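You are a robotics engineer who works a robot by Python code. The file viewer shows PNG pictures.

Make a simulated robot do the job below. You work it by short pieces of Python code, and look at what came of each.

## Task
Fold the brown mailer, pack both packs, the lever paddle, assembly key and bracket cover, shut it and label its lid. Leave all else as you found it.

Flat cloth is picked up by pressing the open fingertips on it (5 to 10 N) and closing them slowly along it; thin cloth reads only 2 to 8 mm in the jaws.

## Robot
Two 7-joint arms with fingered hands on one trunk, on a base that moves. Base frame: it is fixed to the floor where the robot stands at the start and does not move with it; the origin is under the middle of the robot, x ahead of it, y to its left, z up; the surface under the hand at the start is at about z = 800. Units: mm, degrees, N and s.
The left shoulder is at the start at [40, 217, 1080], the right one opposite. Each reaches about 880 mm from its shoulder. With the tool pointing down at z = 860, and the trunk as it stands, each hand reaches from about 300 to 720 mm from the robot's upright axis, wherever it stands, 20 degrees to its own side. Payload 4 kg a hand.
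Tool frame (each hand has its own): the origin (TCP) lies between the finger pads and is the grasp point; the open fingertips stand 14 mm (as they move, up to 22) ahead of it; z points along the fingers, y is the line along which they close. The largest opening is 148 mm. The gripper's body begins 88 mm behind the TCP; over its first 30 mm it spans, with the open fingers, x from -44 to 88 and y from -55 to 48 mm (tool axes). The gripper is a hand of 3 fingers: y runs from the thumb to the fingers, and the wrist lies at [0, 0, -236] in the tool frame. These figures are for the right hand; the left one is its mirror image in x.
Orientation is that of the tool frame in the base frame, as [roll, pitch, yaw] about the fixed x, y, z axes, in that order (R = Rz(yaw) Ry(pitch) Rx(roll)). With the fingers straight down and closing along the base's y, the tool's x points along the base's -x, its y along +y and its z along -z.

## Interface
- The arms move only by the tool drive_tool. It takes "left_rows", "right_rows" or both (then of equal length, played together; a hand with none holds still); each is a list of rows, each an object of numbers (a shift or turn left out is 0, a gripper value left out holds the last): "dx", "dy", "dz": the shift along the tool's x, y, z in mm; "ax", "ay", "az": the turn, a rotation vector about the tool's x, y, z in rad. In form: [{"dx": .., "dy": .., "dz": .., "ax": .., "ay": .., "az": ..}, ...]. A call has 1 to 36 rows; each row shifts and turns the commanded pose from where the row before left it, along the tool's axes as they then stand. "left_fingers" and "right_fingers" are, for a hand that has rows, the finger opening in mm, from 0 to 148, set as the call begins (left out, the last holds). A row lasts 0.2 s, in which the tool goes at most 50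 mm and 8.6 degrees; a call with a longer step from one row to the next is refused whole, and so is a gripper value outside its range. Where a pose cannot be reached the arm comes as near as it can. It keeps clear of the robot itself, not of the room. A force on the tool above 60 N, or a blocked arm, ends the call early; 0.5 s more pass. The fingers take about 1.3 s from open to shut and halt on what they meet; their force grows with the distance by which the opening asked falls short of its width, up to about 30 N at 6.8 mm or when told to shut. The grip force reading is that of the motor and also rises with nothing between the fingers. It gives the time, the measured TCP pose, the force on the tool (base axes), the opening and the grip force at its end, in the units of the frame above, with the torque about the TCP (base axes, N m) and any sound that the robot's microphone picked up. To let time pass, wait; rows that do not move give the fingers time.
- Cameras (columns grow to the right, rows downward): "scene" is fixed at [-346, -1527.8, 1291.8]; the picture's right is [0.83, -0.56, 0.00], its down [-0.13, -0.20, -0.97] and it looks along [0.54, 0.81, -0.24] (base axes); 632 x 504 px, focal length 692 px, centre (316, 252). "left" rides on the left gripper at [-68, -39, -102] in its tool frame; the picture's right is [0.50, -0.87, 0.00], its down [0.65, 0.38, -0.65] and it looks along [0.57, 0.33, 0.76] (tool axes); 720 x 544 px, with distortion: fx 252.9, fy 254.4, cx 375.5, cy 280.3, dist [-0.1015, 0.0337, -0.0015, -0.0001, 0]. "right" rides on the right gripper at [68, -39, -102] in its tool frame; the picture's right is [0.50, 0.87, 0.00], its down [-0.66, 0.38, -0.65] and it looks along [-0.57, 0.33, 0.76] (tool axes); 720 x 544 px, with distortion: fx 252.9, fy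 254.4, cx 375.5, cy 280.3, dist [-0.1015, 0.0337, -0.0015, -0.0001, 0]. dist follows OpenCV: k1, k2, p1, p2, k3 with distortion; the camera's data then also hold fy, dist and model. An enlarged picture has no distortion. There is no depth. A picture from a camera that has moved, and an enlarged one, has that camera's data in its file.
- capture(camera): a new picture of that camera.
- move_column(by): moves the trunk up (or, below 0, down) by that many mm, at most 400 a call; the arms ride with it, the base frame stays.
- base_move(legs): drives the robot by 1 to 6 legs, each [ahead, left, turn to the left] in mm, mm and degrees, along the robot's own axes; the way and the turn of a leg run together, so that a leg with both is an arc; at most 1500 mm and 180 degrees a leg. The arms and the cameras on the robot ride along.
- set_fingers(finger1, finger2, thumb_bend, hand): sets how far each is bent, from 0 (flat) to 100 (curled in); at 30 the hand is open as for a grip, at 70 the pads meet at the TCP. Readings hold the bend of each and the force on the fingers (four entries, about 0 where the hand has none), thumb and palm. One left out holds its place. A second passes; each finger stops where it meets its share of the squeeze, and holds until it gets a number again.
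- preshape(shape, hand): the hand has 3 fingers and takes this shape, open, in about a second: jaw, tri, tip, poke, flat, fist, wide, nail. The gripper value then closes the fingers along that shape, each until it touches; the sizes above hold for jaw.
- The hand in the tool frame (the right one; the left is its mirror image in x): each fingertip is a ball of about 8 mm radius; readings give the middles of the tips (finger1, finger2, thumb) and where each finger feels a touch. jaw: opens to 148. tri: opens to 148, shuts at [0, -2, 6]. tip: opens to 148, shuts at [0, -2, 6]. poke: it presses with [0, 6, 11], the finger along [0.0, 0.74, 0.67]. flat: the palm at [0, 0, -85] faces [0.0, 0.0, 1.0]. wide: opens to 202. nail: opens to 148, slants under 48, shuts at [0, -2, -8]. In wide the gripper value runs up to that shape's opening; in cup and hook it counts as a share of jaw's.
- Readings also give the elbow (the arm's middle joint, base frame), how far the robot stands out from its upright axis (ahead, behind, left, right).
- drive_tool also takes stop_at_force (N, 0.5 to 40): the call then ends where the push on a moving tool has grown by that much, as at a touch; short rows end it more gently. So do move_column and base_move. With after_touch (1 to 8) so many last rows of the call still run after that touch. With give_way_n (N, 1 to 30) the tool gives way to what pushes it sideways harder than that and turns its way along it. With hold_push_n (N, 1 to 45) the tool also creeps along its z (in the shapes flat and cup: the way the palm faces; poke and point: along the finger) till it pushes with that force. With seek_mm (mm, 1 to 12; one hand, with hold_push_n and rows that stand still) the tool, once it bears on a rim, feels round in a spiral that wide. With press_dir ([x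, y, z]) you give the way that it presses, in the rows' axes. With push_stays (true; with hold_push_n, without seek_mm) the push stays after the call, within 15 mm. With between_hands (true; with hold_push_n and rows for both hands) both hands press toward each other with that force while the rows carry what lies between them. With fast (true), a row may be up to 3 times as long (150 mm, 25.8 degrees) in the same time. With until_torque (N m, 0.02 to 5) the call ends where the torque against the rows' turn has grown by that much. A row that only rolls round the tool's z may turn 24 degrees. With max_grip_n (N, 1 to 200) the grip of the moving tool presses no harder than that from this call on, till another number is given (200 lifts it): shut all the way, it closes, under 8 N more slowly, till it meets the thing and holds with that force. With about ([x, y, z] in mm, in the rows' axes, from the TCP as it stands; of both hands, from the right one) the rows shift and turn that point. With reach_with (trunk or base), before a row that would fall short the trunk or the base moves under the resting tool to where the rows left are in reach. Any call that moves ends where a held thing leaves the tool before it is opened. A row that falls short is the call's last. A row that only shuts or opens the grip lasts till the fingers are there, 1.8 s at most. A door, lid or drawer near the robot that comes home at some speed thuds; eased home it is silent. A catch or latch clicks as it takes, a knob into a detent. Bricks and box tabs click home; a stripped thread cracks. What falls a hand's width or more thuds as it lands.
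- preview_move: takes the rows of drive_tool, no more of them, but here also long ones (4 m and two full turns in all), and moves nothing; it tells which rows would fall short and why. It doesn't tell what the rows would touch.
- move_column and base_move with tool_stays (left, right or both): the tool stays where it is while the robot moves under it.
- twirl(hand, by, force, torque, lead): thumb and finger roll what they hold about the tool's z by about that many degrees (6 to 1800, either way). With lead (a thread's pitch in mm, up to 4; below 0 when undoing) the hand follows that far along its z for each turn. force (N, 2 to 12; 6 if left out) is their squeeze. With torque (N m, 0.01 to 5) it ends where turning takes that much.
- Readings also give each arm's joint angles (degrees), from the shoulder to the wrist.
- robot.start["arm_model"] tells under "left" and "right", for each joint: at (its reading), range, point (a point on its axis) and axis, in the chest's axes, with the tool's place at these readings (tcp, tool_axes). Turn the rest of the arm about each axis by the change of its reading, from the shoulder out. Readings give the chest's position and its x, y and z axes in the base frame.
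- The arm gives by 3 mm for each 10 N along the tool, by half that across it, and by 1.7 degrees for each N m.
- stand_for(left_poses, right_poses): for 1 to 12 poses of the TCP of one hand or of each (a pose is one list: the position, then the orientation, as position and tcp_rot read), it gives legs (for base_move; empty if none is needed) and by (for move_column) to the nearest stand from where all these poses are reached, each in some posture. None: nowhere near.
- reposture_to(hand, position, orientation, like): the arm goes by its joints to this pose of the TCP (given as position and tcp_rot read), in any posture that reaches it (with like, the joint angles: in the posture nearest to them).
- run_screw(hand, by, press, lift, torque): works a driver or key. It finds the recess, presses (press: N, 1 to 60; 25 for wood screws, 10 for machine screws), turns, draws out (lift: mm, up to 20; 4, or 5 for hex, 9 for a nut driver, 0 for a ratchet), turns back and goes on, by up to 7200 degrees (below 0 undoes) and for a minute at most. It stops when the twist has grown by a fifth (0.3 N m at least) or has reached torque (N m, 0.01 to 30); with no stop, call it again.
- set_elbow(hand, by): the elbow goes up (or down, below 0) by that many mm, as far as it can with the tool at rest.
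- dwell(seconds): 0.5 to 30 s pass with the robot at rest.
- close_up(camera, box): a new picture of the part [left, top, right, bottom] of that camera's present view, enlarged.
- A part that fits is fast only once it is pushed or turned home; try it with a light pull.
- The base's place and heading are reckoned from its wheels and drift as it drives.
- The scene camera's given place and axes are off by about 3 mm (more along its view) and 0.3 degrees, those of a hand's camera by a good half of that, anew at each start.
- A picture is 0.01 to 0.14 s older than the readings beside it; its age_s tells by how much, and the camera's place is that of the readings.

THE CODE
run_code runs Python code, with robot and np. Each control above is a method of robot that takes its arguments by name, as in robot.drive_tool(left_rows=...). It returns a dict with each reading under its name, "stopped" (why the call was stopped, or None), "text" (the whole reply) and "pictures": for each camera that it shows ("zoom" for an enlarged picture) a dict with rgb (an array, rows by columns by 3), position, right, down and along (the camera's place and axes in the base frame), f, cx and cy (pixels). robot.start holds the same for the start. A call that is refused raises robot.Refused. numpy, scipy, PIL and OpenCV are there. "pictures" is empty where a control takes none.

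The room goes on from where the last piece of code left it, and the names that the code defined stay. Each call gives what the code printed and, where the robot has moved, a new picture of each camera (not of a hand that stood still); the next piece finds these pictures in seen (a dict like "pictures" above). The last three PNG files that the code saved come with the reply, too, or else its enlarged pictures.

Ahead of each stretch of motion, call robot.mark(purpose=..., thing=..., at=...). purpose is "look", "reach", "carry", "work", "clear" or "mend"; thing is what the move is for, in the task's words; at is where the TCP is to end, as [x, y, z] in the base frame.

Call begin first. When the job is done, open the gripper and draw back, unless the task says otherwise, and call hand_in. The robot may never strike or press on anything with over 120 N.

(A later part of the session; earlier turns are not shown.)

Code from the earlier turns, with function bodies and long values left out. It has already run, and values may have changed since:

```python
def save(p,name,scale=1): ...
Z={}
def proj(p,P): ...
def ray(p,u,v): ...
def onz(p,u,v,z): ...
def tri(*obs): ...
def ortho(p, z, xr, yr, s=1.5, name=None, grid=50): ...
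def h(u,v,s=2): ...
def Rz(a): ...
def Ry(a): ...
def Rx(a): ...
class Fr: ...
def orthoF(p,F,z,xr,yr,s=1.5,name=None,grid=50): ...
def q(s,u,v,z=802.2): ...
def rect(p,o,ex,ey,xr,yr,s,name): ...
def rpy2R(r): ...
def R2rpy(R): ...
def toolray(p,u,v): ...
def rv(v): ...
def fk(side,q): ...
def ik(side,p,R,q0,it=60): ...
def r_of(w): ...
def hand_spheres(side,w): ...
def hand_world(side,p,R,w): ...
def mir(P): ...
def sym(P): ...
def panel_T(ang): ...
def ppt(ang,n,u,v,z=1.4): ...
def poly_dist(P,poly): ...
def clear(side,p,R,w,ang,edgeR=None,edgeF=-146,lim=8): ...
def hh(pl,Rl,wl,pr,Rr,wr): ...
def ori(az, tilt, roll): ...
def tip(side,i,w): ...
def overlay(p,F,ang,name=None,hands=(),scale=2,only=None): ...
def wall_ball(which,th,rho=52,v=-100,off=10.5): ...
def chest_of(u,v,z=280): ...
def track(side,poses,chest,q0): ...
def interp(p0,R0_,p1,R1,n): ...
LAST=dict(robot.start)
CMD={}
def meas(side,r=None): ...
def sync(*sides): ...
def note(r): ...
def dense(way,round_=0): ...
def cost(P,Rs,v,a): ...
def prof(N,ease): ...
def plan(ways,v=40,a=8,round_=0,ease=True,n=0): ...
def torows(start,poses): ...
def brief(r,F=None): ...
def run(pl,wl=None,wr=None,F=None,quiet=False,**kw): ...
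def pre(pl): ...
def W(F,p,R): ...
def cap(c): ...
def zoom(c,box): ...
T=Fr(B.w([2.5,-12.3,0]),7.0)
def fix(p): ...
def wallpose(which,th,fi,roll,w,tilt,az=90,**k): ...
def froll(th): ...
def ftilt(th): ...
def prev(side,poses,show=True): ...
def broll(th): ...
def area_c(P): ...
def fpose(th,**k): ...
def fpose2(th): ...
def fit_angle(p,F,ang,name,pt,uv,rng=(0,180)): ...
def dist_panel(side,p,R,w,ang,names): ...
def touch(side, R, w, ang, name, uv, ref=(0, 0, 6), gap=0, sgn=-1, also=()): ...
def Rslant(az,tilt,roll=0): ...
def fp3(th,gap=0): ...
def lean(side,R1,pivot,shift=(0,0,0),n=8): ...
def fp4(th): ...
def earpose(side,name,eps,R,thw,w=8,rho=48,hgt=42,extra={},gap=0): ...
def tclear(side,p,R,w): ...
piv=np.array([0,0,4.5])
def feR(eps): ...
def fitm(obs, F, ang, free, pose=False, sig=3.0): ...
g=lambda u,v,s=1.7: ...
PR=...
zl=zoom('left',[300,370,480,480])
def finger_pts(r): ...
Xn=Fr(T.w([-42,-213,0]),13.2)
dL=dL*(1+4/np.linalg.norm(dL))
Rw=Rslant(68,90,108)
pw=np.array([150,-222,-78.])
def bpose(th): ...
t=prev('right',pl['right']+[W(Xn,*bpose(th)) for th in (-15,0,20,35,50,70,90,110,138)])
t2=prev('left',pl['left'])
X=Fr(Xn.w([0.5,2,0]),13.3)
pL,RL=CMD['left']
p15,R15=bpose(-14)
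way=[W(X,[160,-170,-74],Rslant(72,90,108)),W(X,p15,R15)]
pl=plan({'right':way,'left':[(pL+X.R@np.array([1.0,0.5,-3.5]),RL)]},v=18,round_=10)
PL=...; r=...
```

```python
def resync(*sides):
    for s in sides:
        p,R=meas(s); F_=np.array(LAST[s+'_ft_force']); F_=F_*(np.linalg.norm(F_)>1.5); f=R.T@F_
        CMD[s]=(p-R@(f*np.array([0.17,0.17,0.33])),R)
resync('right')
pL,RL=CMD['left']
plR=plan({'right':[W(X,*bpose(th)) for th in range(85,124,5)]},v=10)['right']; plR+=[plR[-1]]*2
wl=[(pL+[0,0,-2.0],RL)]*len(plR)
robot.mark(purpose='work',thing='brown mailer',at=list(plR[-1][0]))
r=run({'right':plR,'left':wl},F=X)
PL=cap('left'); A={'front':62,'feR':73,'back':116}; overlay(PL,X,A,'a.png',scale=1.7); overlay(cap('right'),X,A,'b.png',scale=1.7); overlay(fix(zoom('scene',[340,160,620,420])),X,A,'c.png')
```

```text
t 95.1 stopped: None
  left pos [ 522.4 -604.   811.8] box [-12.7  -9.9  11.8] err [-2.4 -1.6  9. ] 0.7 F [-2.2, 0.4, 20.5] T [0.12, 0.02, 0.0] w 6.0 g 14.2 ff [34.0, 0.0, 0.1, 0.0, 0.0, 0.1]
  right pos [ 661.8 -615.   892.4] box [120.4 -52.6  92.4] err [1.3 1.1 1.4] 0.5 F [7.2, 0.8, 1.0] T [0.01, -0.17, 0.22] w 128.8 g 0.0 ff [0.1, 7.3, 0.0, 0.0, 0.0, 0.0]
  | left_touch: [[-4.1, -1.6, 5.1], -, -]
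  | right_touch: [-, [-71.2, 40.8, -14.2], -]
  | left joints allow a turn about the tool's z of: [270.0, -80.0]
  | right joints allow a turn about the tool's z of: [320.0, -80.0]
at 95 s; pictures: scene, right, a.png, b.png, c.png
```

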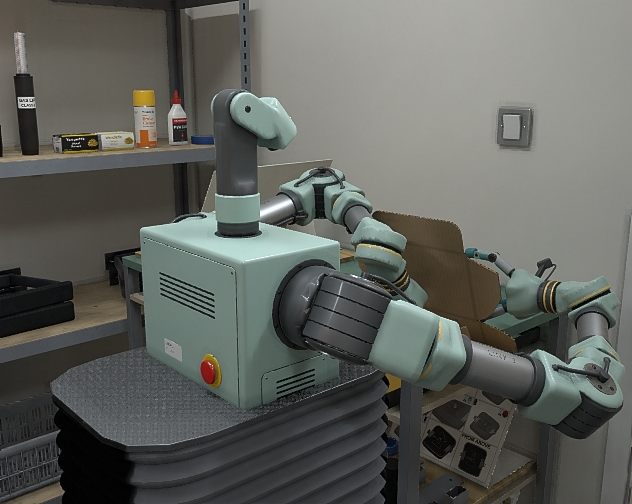

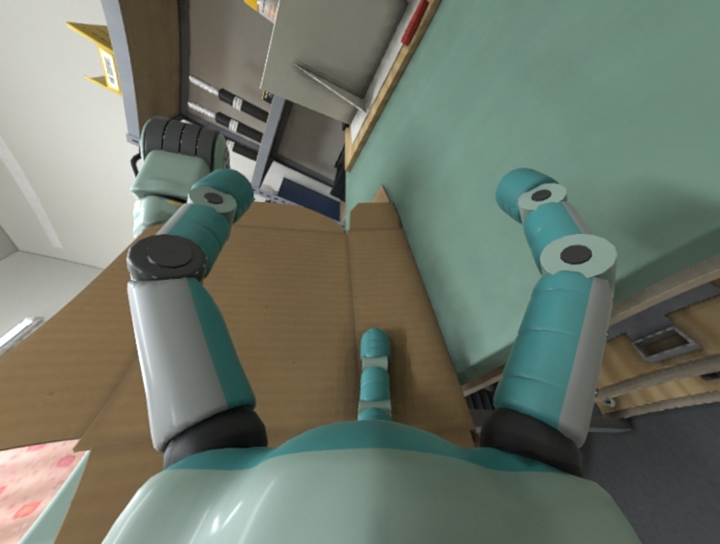

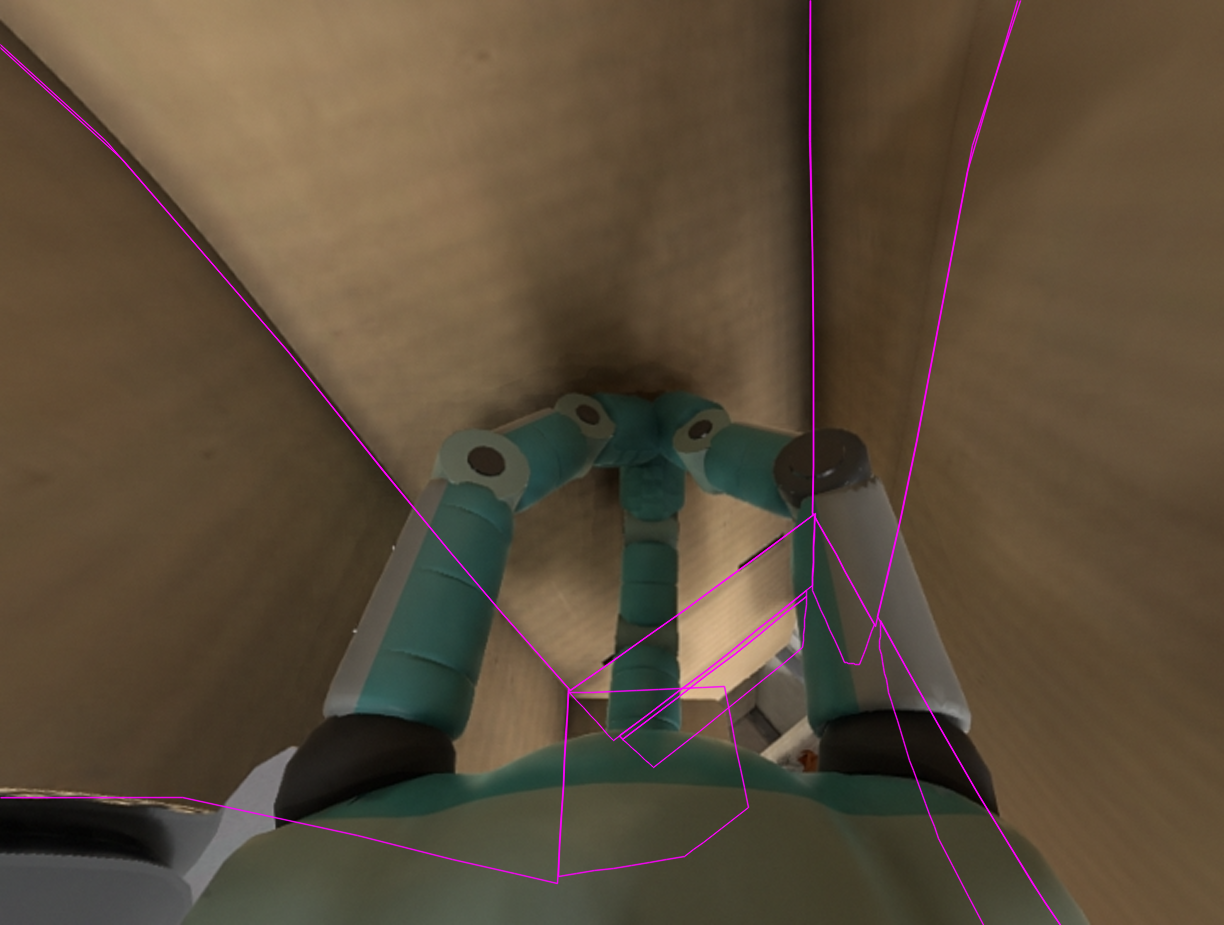

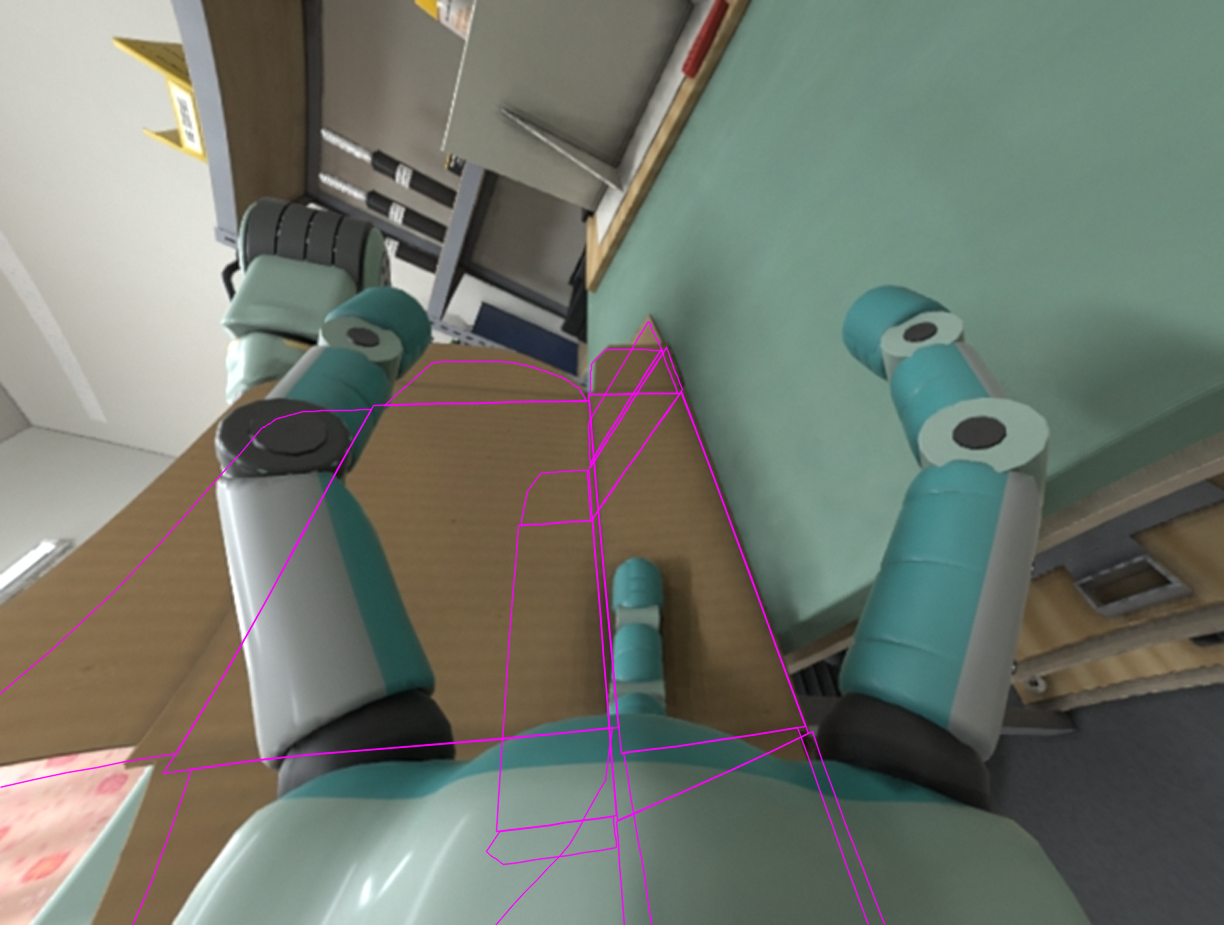

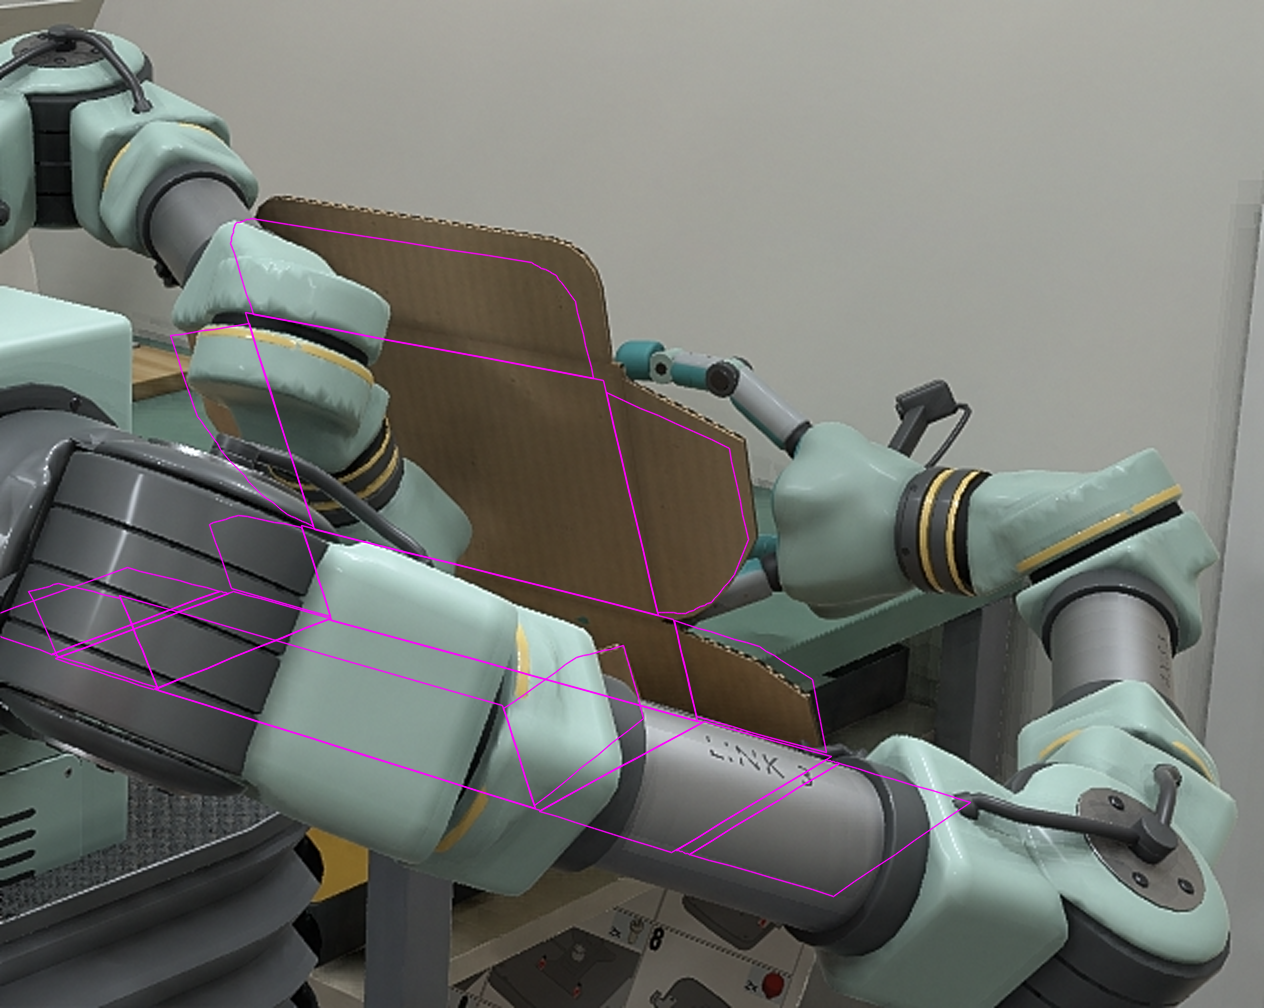

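```python
plR=plan({'right':[W(X,*bpose(th)) for th in (125,129,133)]},v=6)['right']; plR+=[plR[-1]]*2
r=run({'right':plR},F=X)
if np.linalg.norm(LAST['right_ft_force'])<11:
    plR=plan({'right':[W(X,*bpose(th)) for th in (137,141)]},v=6)['right']; plR+=[plR[-1]]*2
    r=run({'right':plR},F=X)
PL=cap('left'); PR=cap('right'); A={'front':62,'feR':73,'back':134,'lid':-26}; overlay(PL,X,A,'a.png',scale=1.7); overlay(PR,X,A,'b.png',scale=1.7,only=['back','lid','beL','beR']); overlay(fix(zoom('scene',[340,160,620,420])),X,A,'c.png')
```

```text
t 97.0 stopped: None
  left pos [ 522.5 -603.8  811.7] box [-12.6  -9.7  11.7] err [-2.3 -1.4  8.9] 0.6 F [-4.0, 0.0, 20.5] T [0.05, 0.02, 0.01] w 6.0 g 14.6 ff [33.6, 0.0, 0.1, 0.0, 0.0, 0.0]
  right pos [ 651.  -617.4  890.9] box [109.4 -52.5  90.9] err [4.2 0.2 1.7] 0.3 F [11.0, 2.2, 3.0] T [0.01, -0.22, 0.2] w 129.3 g 0.1 ff [0.0, 10.1, 0.0, 0.0, 0.0, 0.1]
  | left_touch: [[-3.8, -2.9, 5.5], -, -]
  | right_touch: [-, [-70.5, 41.5, -12.9], -]
  | right joints allow a turn about the tool's z of: [320.0, -80.0]
at 97 s; pictures: scene, right, a.png, b.png, c.png
```

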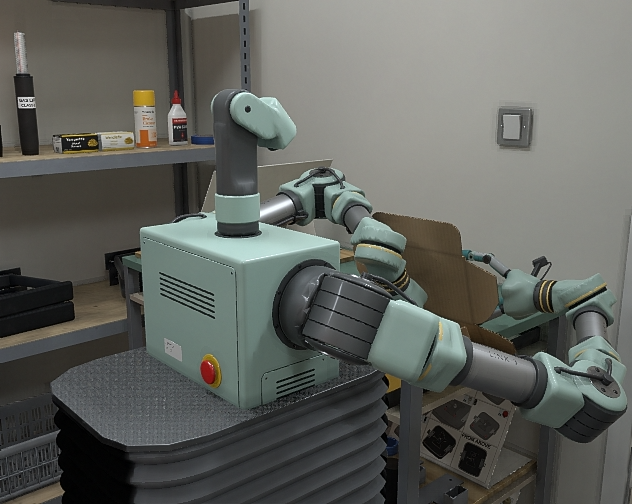

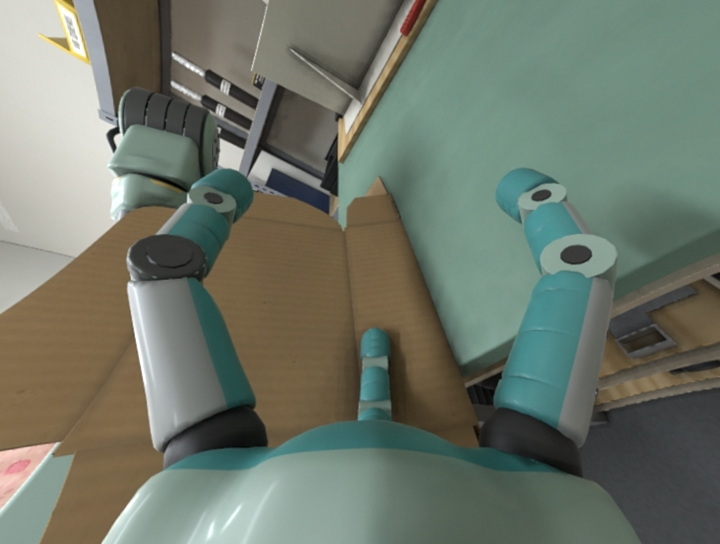

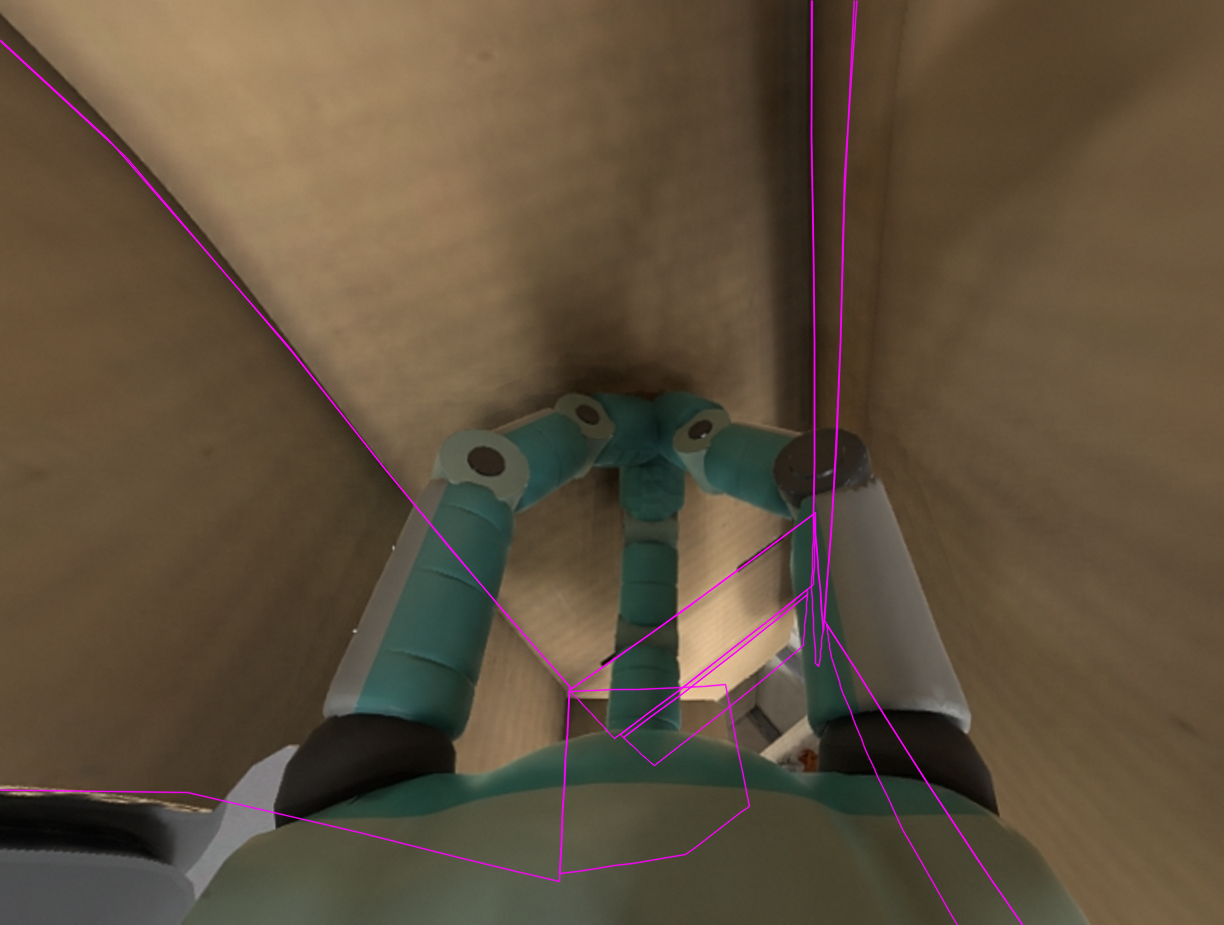

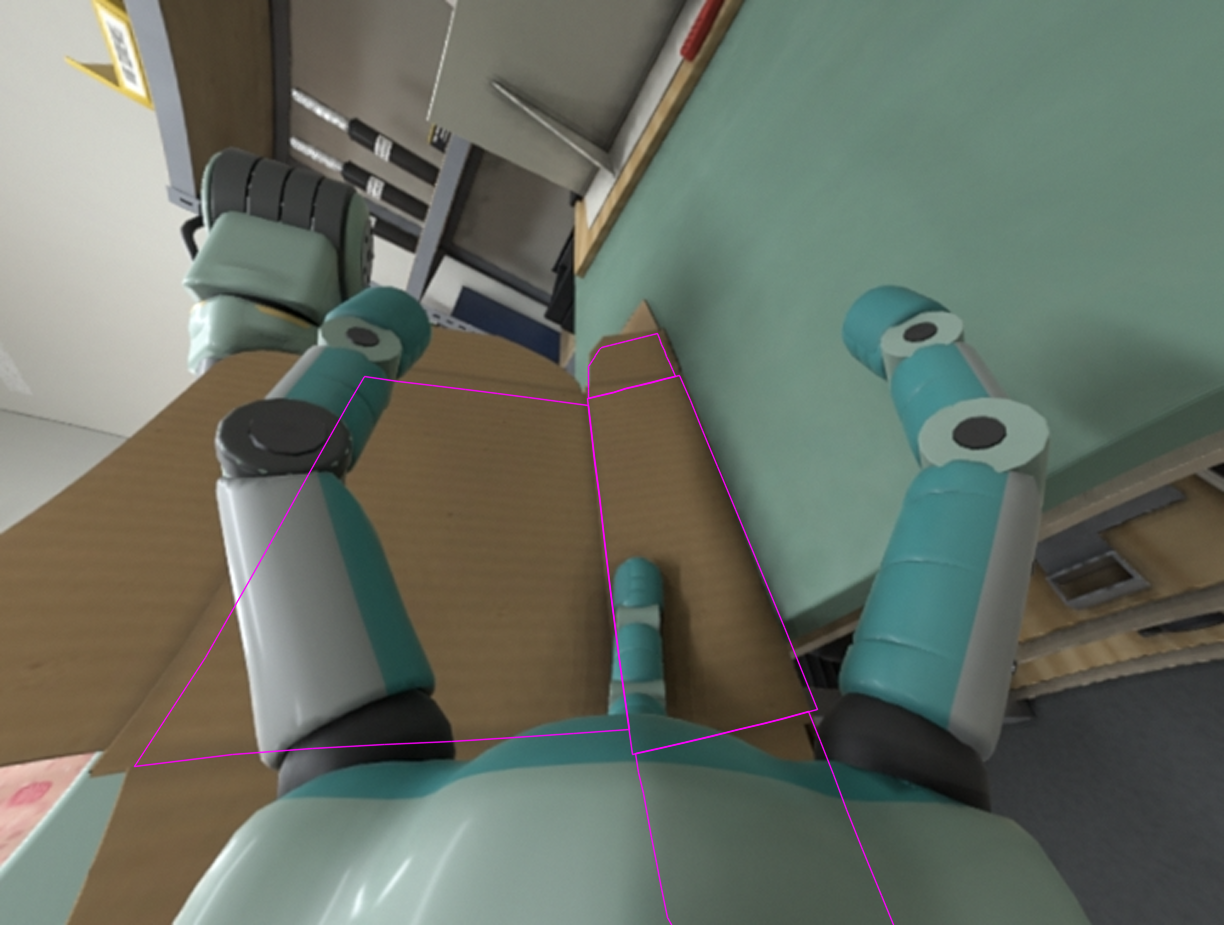

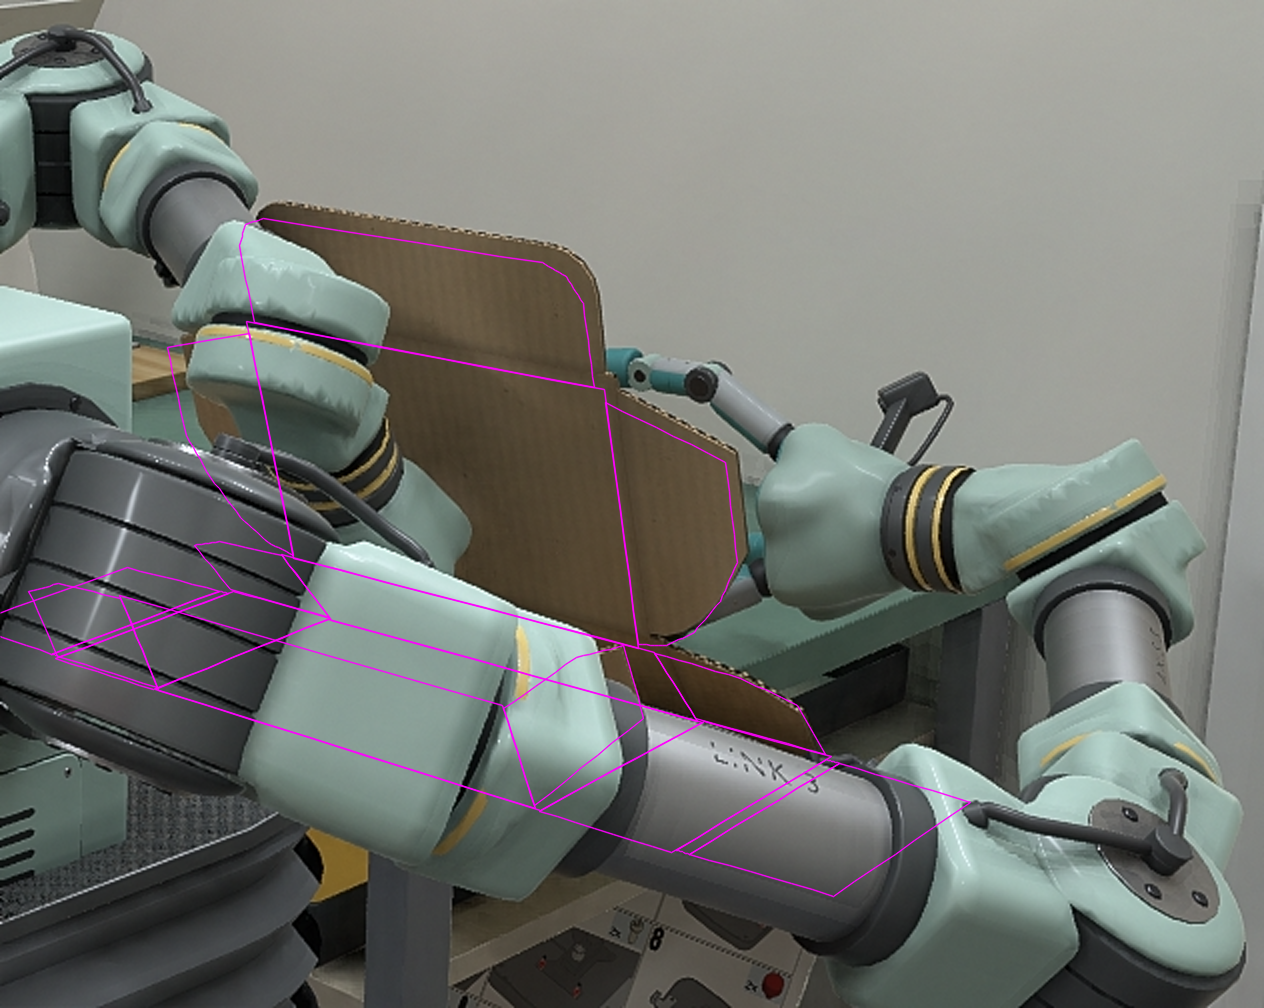

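```python
R38=ori(0,38,105)
wl=lean('left',X.R@R38,piv,shift=X.R@np.array([-0.5,0,0.5]),n=4)
pm=X.l(meas('left')[0]); print(clear('left',pm+(R38@(-piv)-X.R.T@meas('left')[1]@(-piv)),R38,0,{'front':60,'feR':73}))
plR=plan({'right':[W(X,*bpose(th)) for th in (137,141)]},n=4,ease=False)['right']
r=run({'left':wl+[wl[-1]]*2,'right':plR+[plR[-1]]*2},F=X)
PL=cap('left'); PR=cap('right'); A={'front':60,'feR':73,'back':135,'lid':-24}; overlay(PL,X,A,'a.png',scale=1.7); overlay(fix(zoom('scene',[340,160,620,420])),X,A,'c.png')
```

```text
{'floor': (-7.6, 'f1d'), 'front': (-2.6, 'body'), 'table': (-4.8, 'f1d')}
t 98.5 stopped: None
  left pos [ 520.9 -604.9  811.9] box [-14.4 -10.4  11.9] err [-2.9 -2.2  8.9] 0.5 F [-5.3, 0.4, 23.8] T [0.03, 0.12, 0.02] w 6.1 g 14.2 ff [40.8, 0.0, 0.0, 0.0, 0.1, 0.7]
  right pos [ 642.9 -617.4  889.2] box [101.5 -50.6  89.2] err [3.7 1.  2.8] 0.3 F [8.6, 1.3, 4.3] T [-0.07, -0.15, 0.18] w 129.4 g 0.1 ff [0.0, 10.2, 0.1, 0.0, 0.0, 0.1]
  | left_touch: [[-4.3, -1.3, 4.7], -, -]
  | right_touch: [-, [-71.9, 42.0, -14.6], -]
  | left joints allow a turn about the tool's z of: [190.0, -70.0]
  | right joints allow a turn about the tool's z of: [320.0, -80.0]
at 99 s; pictures: scene, right, left, a.png, c.png
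```

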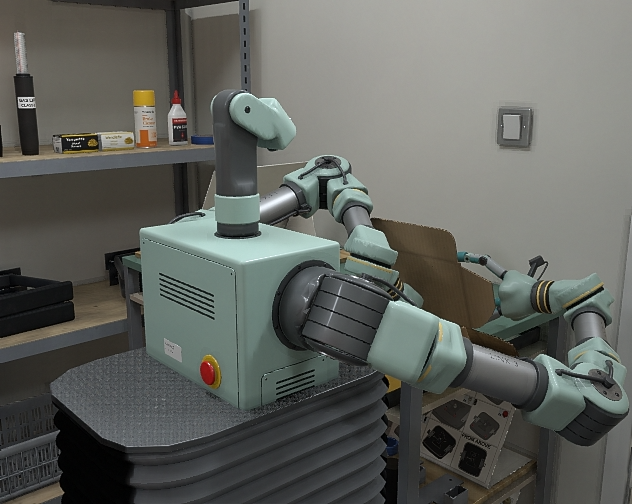

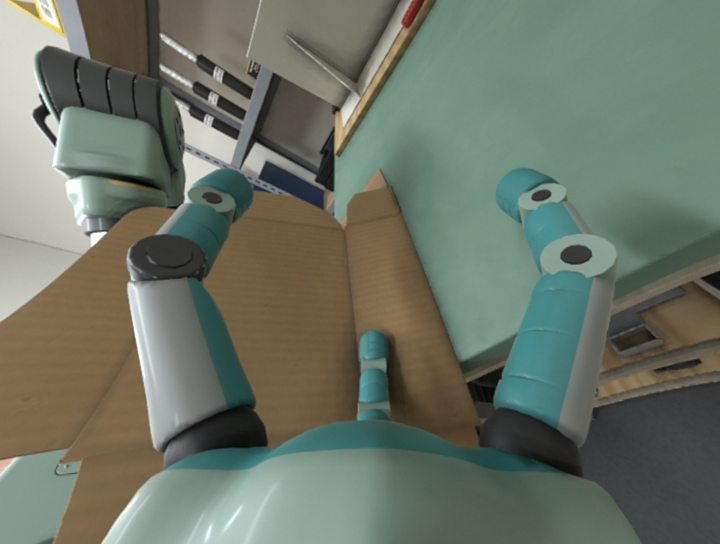

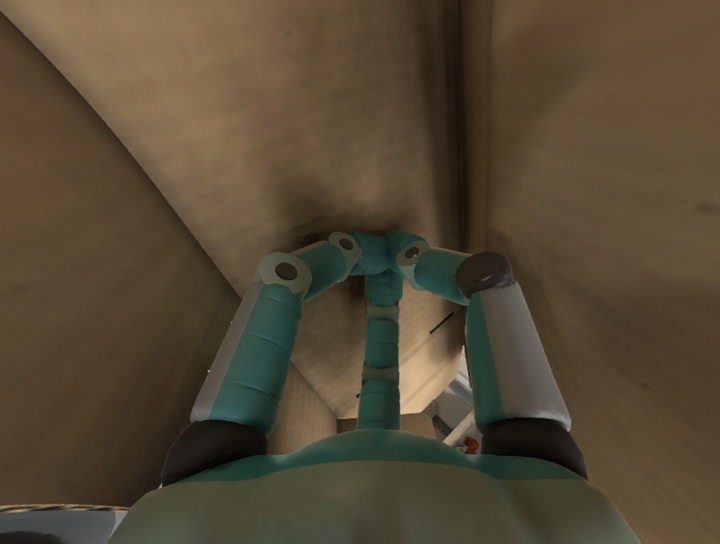

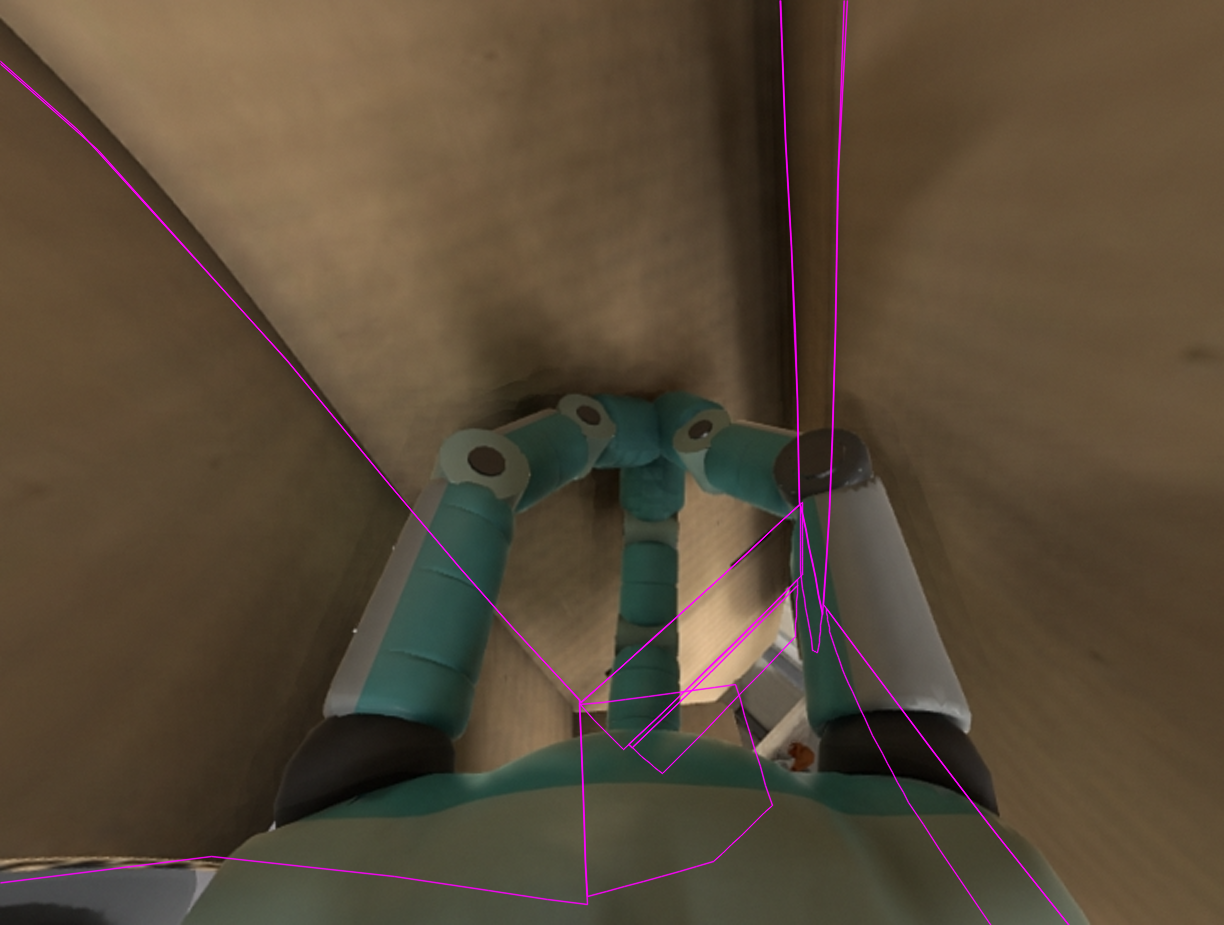

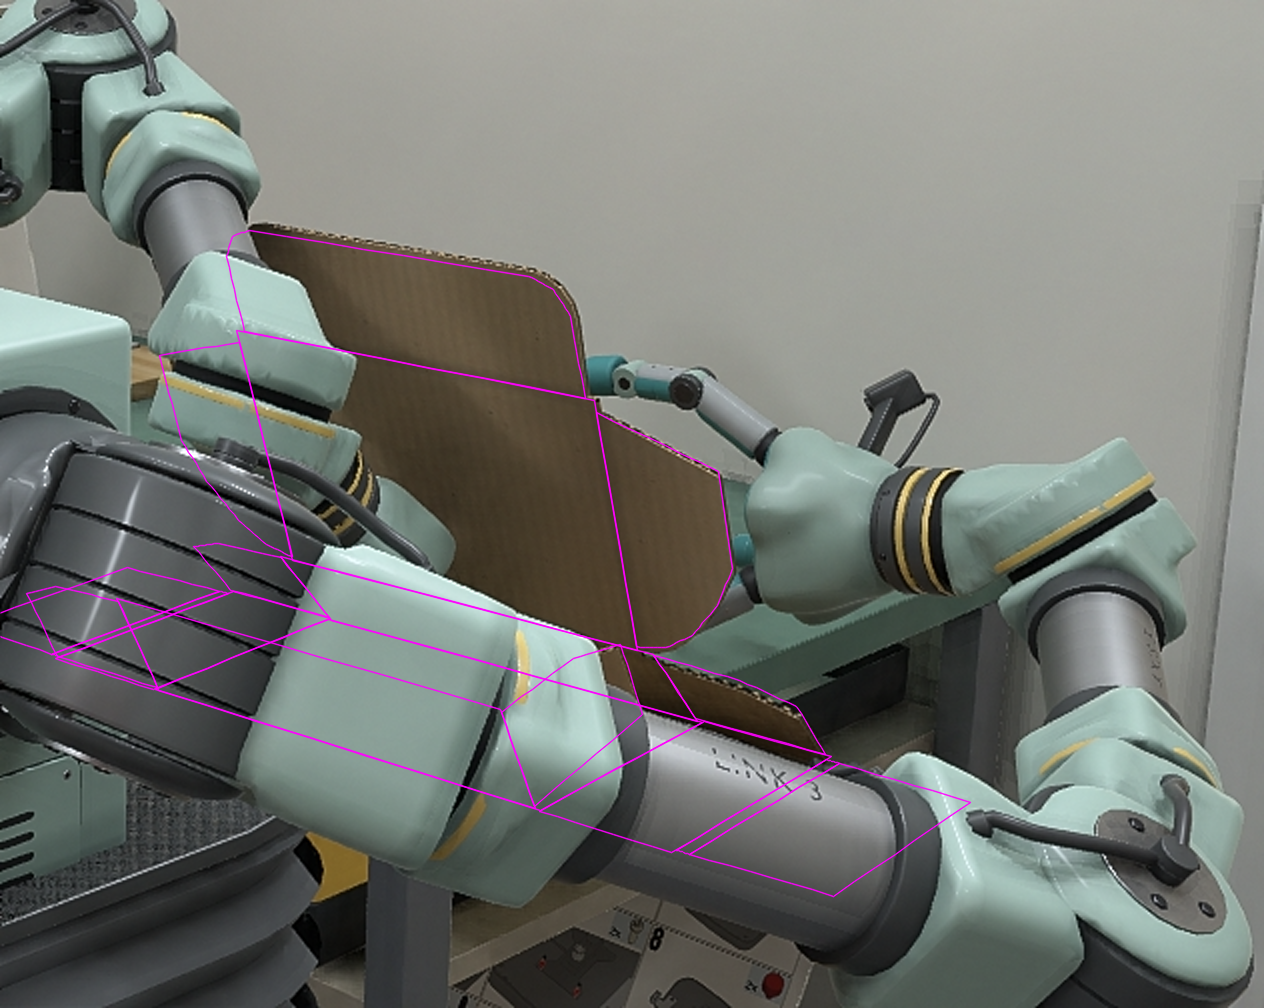

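```python
def bpose2(th):
    R=Rslant(np.interp(th,[60,140],[82,88]),np.interp(th,[60,140],[78,80]),np.interp(th,[60,140],[172,185]))
    return wall_ball('back',th,rho=55,v=np.interp(th,[60,110],[-105,-50]))-R@tip('right',1,130),R
plR=plan({'right':[W(X,*bpose2(th)) for th in range(135,54,-5)]},v=9)['right']
RLs=ori(270,36,120)
wl=lean('left',X.R@RLs,piv,shift=X.R@np.array([6,5,1.0]),n=len(plR)-2); wl=[CMD['left']]*2+wl
pLs=X.l(wl[-1][0])+[-2,-2,8.5]; print(pLs,clear('left',pLs,RLs,0,{'front':78,'back':88,'feR':90,'outR':90,'spR':90,'inR':10},lim=15))
t=prev('right',plR); t2=prev('left',wl); print([tclear('right',p,R,130) for p,R in plR[-4:]])
if 'every row' in t and 'every row' in t2:
    robot.mark(purpose='work',thing='brown mailer',at=list(plR[-1][0]))
    r=run({'left':wl,'right':plR},F=X)
    PL=cap('left'); PR=cap('right'); A={'front':58,'feR':73,'back':74,'lid':-8}; overlay(PL,X,A,'a.png',scale=1.7); overlay(PR,X,A,'b.png',scale=1.7,only=['back','lid','beL','beR']); PS=fix(zoom('scene',[340,160,620,420])); overlay(PS,X,A,'c.png')
```

```text
[-4.2 -3.3 12.6] {'floor': (-5.4, 'f1d'), 'table': (-2.6, 'f1d')}
15 every row is in reach
15 every row is in reach
[None, None, None, None]
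t 102.8 stopped: None
  left pos [ 532.6 -591.8  817. ] box [ 0.  -0.3 17. ] err [ 2.   1.4 12.9] 1.3 F [4.8, 1.1, 24.3] T [0.01, -0.15, -0.03] w 7.1 g 17.9 ff [0.0, 0.0, 0.1, 0.0, 47.2, 0.0]
  right pos [ 736.7 -662.3  863. ] box [ 182.4 -115.9   63. ] err [ 1.5 -1.  -5.4] 0.5 F [-0.3, -0.6, -0.6] T [-0.01, 0.03, 0.0] w 130.3 g 0.0 ff [0.0, 0.0, 0.1, 0.1, 0.0, 0.1]
  | left_touch: [-, -, [-1.4, -5.0, 8.7]]
  | left joints allow a turn about the tool's z of: [270.0, -110.0]
  | right joints allow a turn about the tool's z of: [300.0, -70.0]
at 103 s; pictures: scene, right, left, a.png, b.png, c.png
```

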